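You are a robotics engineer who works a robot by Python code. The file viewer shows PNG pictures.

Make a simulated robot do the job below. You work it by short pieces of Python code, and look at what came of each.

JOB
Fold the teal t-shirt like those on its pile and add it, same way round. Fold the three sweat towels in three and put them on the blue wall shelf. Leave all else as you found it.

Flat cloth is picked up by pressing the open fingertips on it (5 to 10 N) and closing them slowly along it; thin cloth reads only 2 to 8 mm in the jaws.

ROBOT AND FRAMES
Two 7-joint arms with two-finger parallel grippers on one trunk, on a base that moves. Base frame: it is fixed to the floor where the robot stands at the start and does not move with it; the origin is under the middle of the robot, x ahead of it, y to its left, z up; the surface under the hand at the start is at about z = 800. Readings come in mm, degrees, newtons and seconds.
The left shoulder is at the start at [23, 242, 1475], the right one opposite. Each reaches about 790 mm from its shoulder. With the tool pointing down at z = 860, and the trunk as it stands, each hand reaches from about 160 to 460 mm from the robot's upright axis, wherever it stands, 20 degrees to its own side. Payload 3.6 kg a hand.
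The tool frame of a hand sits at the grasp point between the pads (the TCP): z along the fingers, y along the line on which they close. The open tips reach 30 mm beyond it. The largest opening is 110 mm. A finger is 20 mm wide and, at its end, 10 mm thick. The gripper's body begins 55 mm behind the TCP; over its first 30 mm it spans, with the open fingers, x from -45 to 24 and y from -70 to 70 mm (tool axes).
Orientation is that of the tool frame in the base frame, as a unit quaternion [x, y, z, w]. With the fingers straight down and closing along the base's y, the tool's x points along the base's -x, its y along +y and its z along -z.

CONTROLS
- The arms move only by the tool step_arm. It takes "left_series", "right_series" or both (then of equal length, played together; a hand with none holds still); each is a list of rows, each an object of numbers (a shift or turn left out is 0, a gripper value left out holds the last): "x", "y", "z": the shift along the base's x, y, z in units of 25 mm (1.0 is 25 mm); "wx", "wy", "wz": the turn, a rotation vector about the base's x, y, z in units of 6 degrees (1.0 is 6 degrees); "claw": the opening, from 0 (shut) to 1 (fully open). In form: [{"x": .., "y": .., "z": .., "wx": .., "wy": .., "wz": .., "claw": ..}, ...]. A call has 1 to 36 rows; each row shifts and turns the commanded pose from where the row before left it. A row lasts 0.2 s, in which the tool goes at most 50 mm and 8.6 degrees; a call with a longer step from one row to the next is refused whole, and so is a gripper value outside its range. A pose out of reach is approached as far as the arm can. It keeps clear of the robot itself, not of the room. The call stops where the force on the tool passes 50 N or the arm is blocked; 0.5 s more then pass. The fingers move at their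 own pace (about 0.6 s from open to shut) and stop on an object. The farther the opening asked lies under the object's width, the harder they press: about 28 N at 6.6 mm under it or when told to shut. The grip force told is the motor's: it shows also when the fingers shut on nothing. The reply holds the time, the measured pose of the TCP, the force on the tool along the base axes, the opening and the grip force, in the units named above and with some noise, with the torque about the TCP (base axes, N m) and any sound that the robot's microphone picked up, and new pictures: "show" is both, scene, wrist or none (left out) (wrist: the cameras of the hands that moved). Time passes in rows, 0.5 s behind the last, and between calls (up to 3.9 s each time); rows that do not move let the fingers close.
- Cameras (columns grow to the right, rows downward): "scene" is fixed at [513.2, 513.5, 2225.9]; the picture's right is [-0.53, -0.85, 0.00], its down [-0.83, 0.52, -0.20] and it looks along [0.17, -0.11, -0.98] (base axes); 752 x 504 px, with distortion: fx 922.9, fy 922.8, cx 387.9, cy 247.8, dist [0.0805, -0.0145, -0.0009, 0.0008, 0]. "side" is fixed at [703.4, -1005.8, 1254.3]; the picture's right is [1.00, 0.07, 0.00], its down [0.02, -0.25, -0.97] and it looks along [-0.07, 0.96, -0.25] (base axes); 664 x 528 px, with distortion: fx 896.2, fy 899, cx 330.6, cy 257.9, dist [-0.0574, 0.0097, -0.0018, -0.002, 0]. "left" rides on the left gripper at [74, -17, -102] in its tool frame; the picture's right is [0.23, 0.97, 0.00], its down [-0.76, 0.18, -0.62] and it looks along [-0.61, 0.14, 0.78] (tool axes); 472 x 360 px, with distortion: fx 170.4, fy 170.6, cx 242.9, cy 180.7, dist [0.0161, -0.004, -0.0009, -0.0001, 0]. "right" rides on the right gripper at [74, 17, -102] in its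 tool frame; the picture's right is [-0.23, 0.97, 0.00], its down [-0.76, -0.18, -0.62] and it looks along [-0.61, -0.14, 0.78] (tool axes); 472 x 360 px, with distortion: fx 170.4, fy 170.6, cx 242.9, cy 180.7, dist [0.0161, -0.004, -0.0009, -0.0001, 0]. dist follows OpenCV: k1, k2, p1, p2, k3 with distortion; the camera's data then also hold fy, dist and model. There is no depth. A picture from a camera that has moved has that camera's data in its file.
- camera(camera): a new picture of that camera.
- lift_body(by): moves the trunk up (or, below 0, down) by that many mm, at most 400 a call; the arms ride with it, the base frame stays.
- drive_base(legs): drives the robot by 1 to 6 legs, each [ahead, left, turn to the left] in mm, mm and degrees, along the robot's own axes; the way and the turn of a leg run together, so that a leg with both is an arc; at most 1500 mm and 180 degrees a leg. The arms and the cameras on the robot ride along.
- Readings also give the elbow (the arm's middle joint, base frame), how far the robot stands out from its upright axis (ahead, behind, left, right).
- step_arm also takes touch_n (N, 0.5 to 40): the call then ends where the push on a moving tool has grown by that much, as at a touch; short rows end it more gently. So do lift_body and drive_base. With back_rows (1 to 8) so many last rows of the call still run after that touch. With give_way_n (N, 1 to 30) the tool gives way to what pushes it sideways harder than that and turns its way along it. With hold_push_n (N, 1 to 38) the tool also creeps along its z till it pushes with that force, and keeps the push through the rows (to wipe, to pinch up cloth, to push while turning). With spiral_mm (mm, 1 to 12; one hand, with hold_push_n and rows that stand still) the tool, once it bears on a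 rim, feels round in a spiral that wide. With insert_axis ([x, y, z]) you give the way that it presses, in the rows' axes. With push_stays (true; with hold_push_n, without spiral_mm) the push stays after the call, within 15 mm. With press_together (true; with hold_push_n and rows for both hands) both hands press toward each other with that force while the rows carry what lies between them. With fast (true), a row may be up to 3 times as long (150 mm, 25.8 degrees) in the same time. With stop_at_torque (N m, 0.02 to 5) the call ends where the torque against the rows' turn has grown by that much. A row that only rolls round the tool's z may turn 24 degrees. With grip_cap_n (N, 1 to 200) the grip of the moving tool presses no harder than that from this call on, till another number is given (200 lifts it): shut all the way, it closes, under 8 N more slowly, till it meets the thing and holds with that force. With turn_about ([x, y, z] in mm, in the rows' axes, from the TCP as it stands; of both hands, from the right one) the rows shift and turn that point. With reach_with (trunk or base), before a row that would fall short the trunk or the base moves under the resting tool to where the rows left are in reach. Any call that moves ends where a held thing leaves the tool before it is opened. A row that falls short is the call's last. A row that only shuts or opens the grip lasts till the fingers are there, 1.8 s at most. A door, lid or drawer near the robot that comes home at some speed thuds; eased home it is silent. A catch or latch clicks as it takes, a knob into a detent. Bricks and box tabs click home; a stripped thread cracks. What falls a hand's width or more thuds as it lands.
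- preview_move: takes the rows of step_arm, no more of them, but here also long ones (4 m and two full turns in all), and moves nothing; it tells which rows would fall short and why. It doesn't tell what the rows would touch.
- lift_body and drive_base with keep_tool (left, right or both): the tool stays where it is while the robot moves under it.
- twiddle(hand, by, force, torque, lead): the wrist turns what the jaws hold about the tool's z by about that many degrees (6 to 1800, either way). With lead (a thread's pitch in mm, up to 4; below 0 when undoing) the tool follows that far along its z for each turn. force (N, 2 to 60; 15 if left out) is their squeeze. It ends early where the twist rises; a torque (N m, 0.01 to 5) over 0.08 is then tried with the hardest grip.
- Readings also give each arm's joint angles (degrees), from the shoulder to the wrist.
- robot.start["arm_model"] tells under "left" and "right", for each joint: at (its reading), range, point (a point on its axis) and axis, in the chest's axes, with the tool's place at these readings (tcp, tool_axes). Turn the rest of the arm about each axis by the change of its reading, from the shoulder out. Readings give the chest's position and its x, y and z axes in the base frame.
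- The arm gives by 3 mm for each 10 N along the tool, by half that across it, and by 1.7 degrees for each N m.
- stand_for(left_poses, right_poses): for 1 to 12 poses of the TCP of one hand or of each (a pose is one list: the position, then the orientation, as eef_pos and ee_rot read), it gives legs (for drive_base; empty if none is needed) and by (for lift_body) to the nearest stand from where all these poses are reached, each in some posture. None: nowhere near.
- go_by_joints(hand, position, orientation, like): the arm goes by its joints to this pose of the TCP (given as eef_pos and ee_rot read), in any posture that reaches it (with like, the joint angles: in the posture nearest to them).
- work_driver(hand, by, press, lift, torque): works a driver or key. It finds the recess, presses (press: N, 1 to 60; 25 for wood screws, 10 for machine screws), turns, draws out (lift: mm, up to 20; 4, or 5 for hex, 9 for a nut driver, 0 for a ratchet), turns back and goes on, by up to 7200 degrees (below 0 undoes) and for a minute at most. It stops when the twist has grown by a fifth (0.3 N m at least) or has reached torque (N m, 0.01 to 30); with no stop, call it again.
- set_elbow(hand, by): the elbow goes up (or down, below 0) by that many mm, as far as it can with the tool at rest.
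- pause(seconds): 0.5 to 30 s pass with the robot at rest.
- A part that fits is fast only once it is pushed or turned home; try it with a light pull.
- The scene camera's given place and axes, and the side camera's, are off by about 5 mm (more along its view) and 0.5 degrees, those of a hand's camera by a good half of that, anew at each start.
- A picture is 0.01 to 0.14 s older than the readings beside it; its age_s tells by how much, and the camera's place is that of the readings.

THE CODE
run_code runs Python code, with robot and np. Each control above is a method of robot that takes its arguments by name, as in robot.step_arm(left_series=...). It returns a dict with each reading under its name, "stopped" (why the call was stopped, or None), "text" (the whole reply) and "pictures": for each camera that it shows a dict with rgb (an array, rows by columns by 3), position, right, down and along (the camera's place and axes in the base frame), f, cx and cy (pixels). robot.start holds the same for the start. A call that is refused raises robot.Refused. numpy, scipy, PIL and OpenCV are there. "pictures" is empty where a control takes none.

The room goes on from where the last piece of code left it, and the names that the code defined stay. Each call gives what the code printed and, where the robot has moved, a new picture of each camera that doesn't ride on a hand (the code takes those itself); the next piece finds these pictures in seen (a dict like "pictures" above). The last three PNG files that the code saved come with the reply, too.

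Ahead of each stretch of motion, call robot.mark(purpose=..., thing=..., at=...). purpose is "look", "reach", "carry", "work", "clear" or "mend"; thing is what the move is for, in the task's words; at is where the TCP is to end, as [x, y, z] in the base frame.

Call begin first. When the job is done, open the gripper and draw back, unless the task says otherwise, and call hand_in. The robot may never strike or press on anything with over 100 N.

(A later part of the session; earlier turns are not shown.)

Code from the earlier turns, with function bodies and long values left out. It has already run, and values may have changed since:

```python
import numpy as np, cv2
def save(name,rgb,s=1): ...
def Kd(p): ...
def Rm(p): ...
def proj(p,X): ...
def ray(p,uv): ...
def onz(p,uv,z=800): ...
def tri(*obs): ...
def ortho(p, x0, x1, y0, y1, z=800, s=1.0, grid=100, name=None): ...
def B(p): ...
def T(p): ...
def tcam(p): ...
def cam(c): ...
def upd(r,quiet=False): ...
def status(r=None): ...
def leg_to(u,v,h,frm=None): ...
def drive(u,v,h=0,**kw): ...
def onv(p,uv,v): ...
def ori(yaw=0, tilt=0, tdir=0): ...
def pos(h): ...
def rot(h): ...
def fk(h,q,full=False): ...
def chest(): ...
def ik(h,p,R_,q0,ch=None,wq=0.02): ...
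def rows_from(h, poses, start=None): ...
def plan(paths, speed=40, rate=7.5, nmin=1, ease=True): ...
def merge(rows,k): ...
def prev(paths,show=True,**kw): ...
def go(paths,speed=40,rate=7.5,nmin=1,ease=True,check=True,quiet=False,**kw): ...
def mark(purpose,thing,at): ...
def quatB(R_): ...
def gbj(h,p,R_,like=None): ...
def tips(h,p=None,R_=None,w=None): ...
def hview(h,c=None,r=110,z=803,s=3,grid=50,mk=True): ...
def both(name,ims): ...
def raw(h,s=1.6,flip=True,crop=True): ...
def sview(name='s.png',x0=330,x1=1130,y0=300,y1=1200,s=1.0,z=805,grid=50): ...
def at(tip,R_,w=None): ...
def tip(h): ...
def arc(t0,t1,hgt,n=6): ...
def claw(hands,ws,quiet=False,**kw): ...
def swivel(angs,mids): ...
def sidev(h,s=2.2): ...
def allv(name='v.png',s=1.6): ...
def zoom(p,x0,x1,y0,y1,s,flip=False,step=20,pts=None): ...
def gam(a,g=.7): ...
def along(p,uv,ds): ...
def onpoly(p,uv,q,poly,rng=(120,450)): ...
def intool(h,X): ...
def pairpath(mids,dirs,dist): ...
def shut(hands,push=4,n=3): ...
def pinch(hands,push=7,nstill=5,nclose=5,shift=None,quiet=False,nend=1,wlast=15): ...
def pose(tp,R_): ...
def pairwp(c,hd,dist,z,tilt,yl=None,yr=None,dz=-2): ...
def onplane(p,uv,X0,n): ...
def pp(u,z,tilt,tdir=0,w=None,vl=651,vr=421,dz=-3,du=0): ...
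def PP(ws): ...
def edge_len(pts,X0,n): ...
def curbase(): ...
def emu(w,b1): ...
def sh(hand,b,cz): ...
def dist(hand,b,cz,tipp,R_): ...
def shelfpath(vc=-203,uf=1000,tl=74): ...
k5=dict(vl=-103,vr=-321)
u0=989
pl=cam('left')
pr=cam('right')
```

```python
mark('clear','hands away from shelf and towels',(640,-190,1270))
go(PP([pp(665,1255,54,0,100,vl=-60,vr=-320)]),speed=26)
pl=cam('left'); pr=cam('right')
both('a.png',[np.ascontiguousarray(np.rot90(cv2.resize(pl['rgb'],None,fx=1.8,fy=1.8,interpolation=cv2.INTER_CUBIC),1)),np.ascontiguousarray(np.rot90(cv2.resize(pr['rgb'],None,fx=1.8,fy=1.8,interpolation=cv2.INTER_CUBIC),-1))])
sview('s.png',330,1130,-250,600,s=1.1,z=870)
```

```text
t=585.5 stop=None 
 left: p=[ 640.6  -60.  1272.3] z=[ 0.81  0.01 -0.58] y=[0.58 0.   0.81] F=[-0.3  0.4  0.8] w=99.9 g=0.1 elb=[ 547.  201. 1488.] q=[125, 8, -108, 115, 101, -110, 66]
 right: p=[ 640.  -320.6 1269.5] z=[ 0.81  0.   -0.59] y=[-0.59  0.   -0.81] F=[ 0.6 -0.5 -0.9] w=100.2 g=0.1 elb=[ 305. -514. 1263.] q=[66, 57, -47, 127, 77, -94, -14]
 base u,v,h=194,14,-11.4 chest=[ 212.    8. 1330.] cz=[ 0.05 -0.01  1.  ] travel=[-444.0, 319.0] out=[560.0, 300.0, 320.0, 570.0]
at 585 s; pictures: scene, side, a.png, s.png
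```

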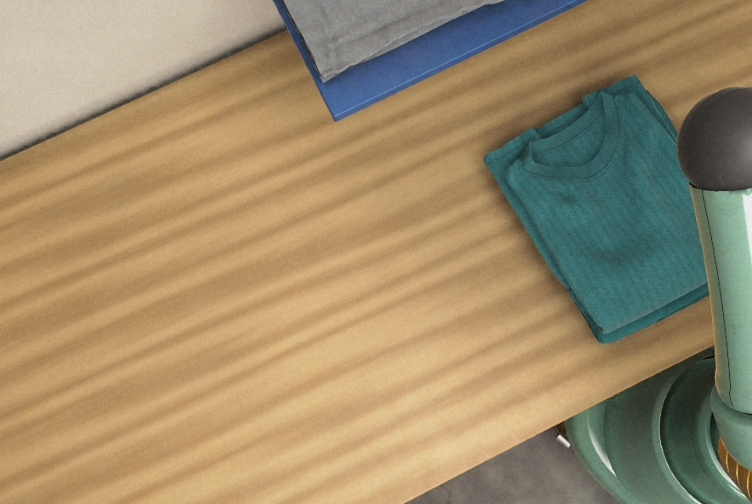

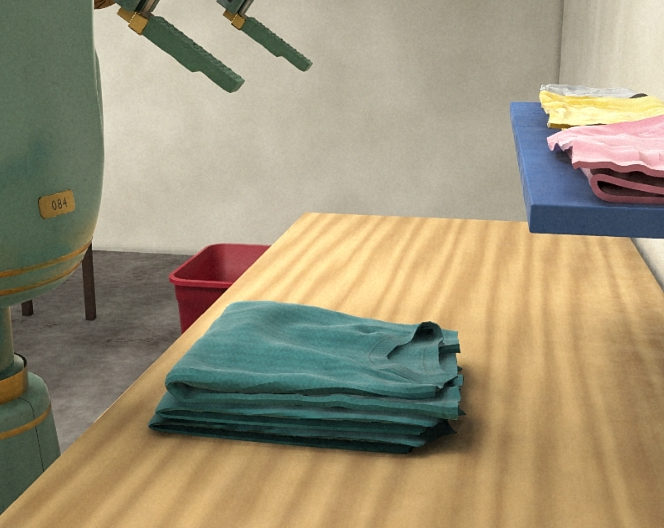

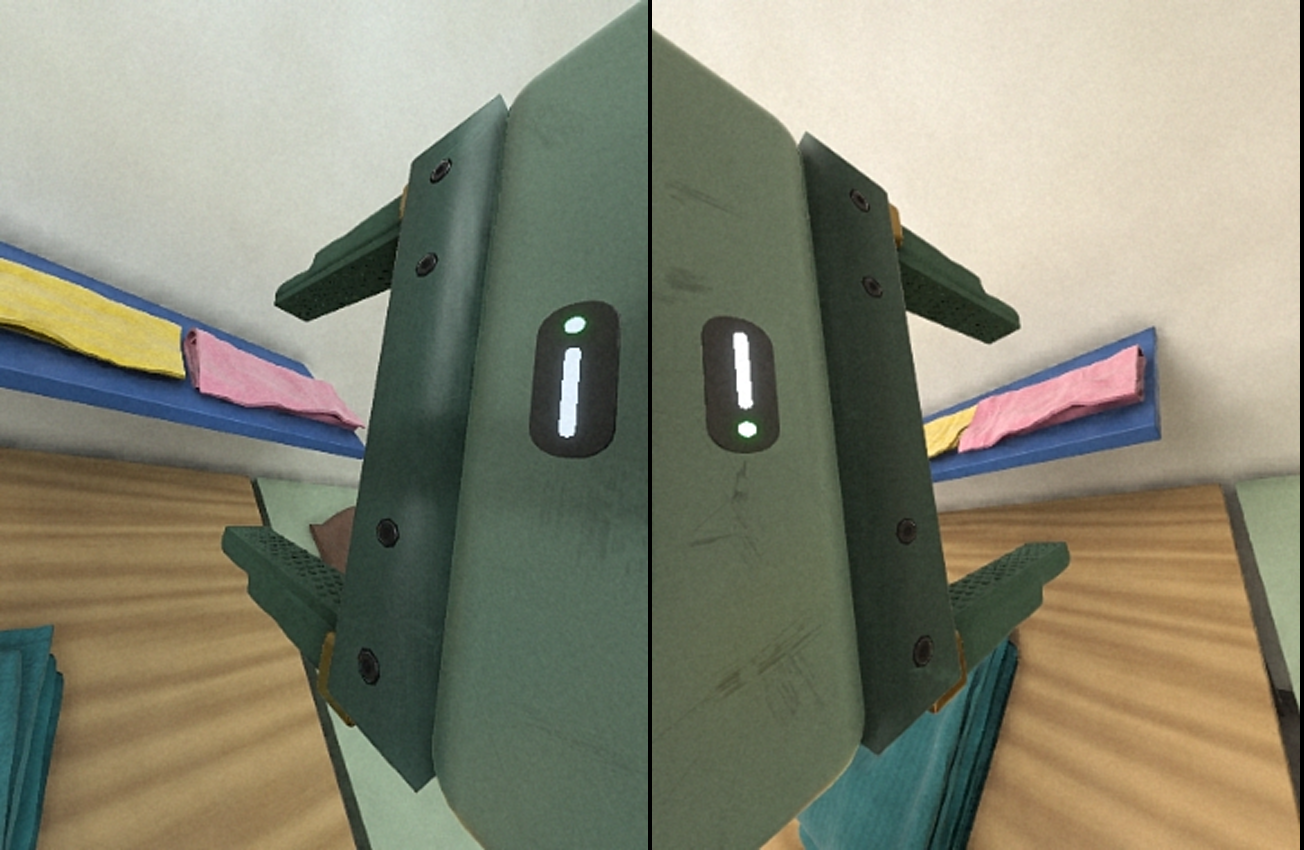

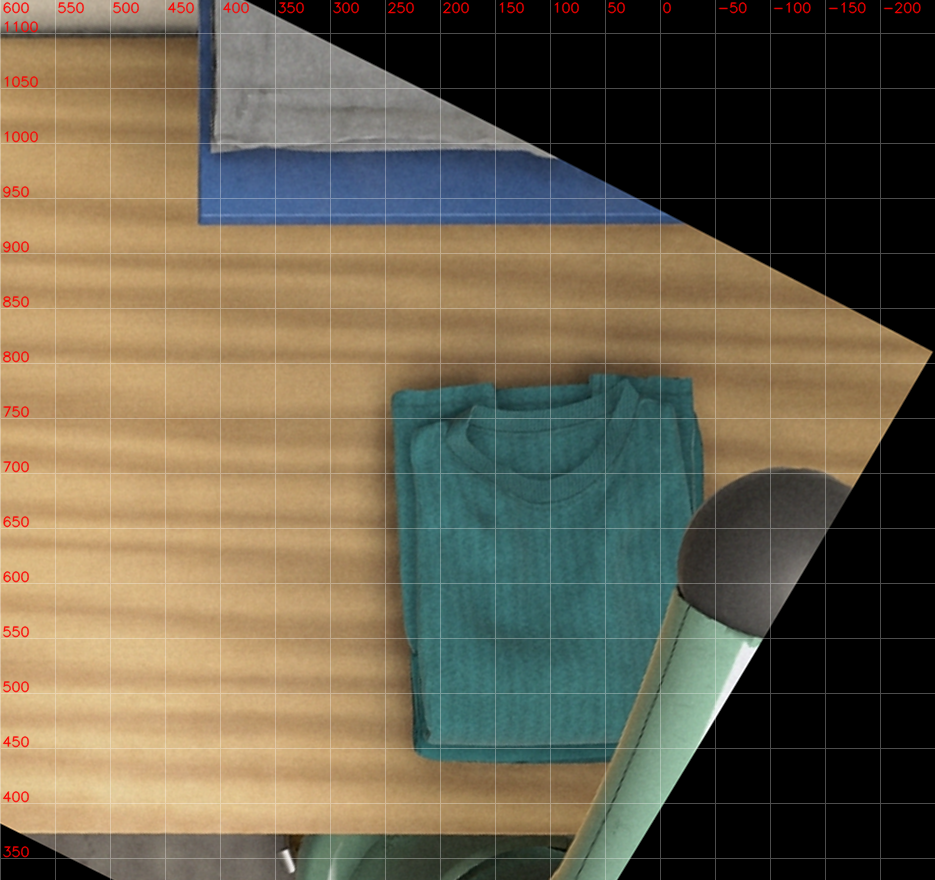

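Request:
hand_in()

```text
Handed in.
```

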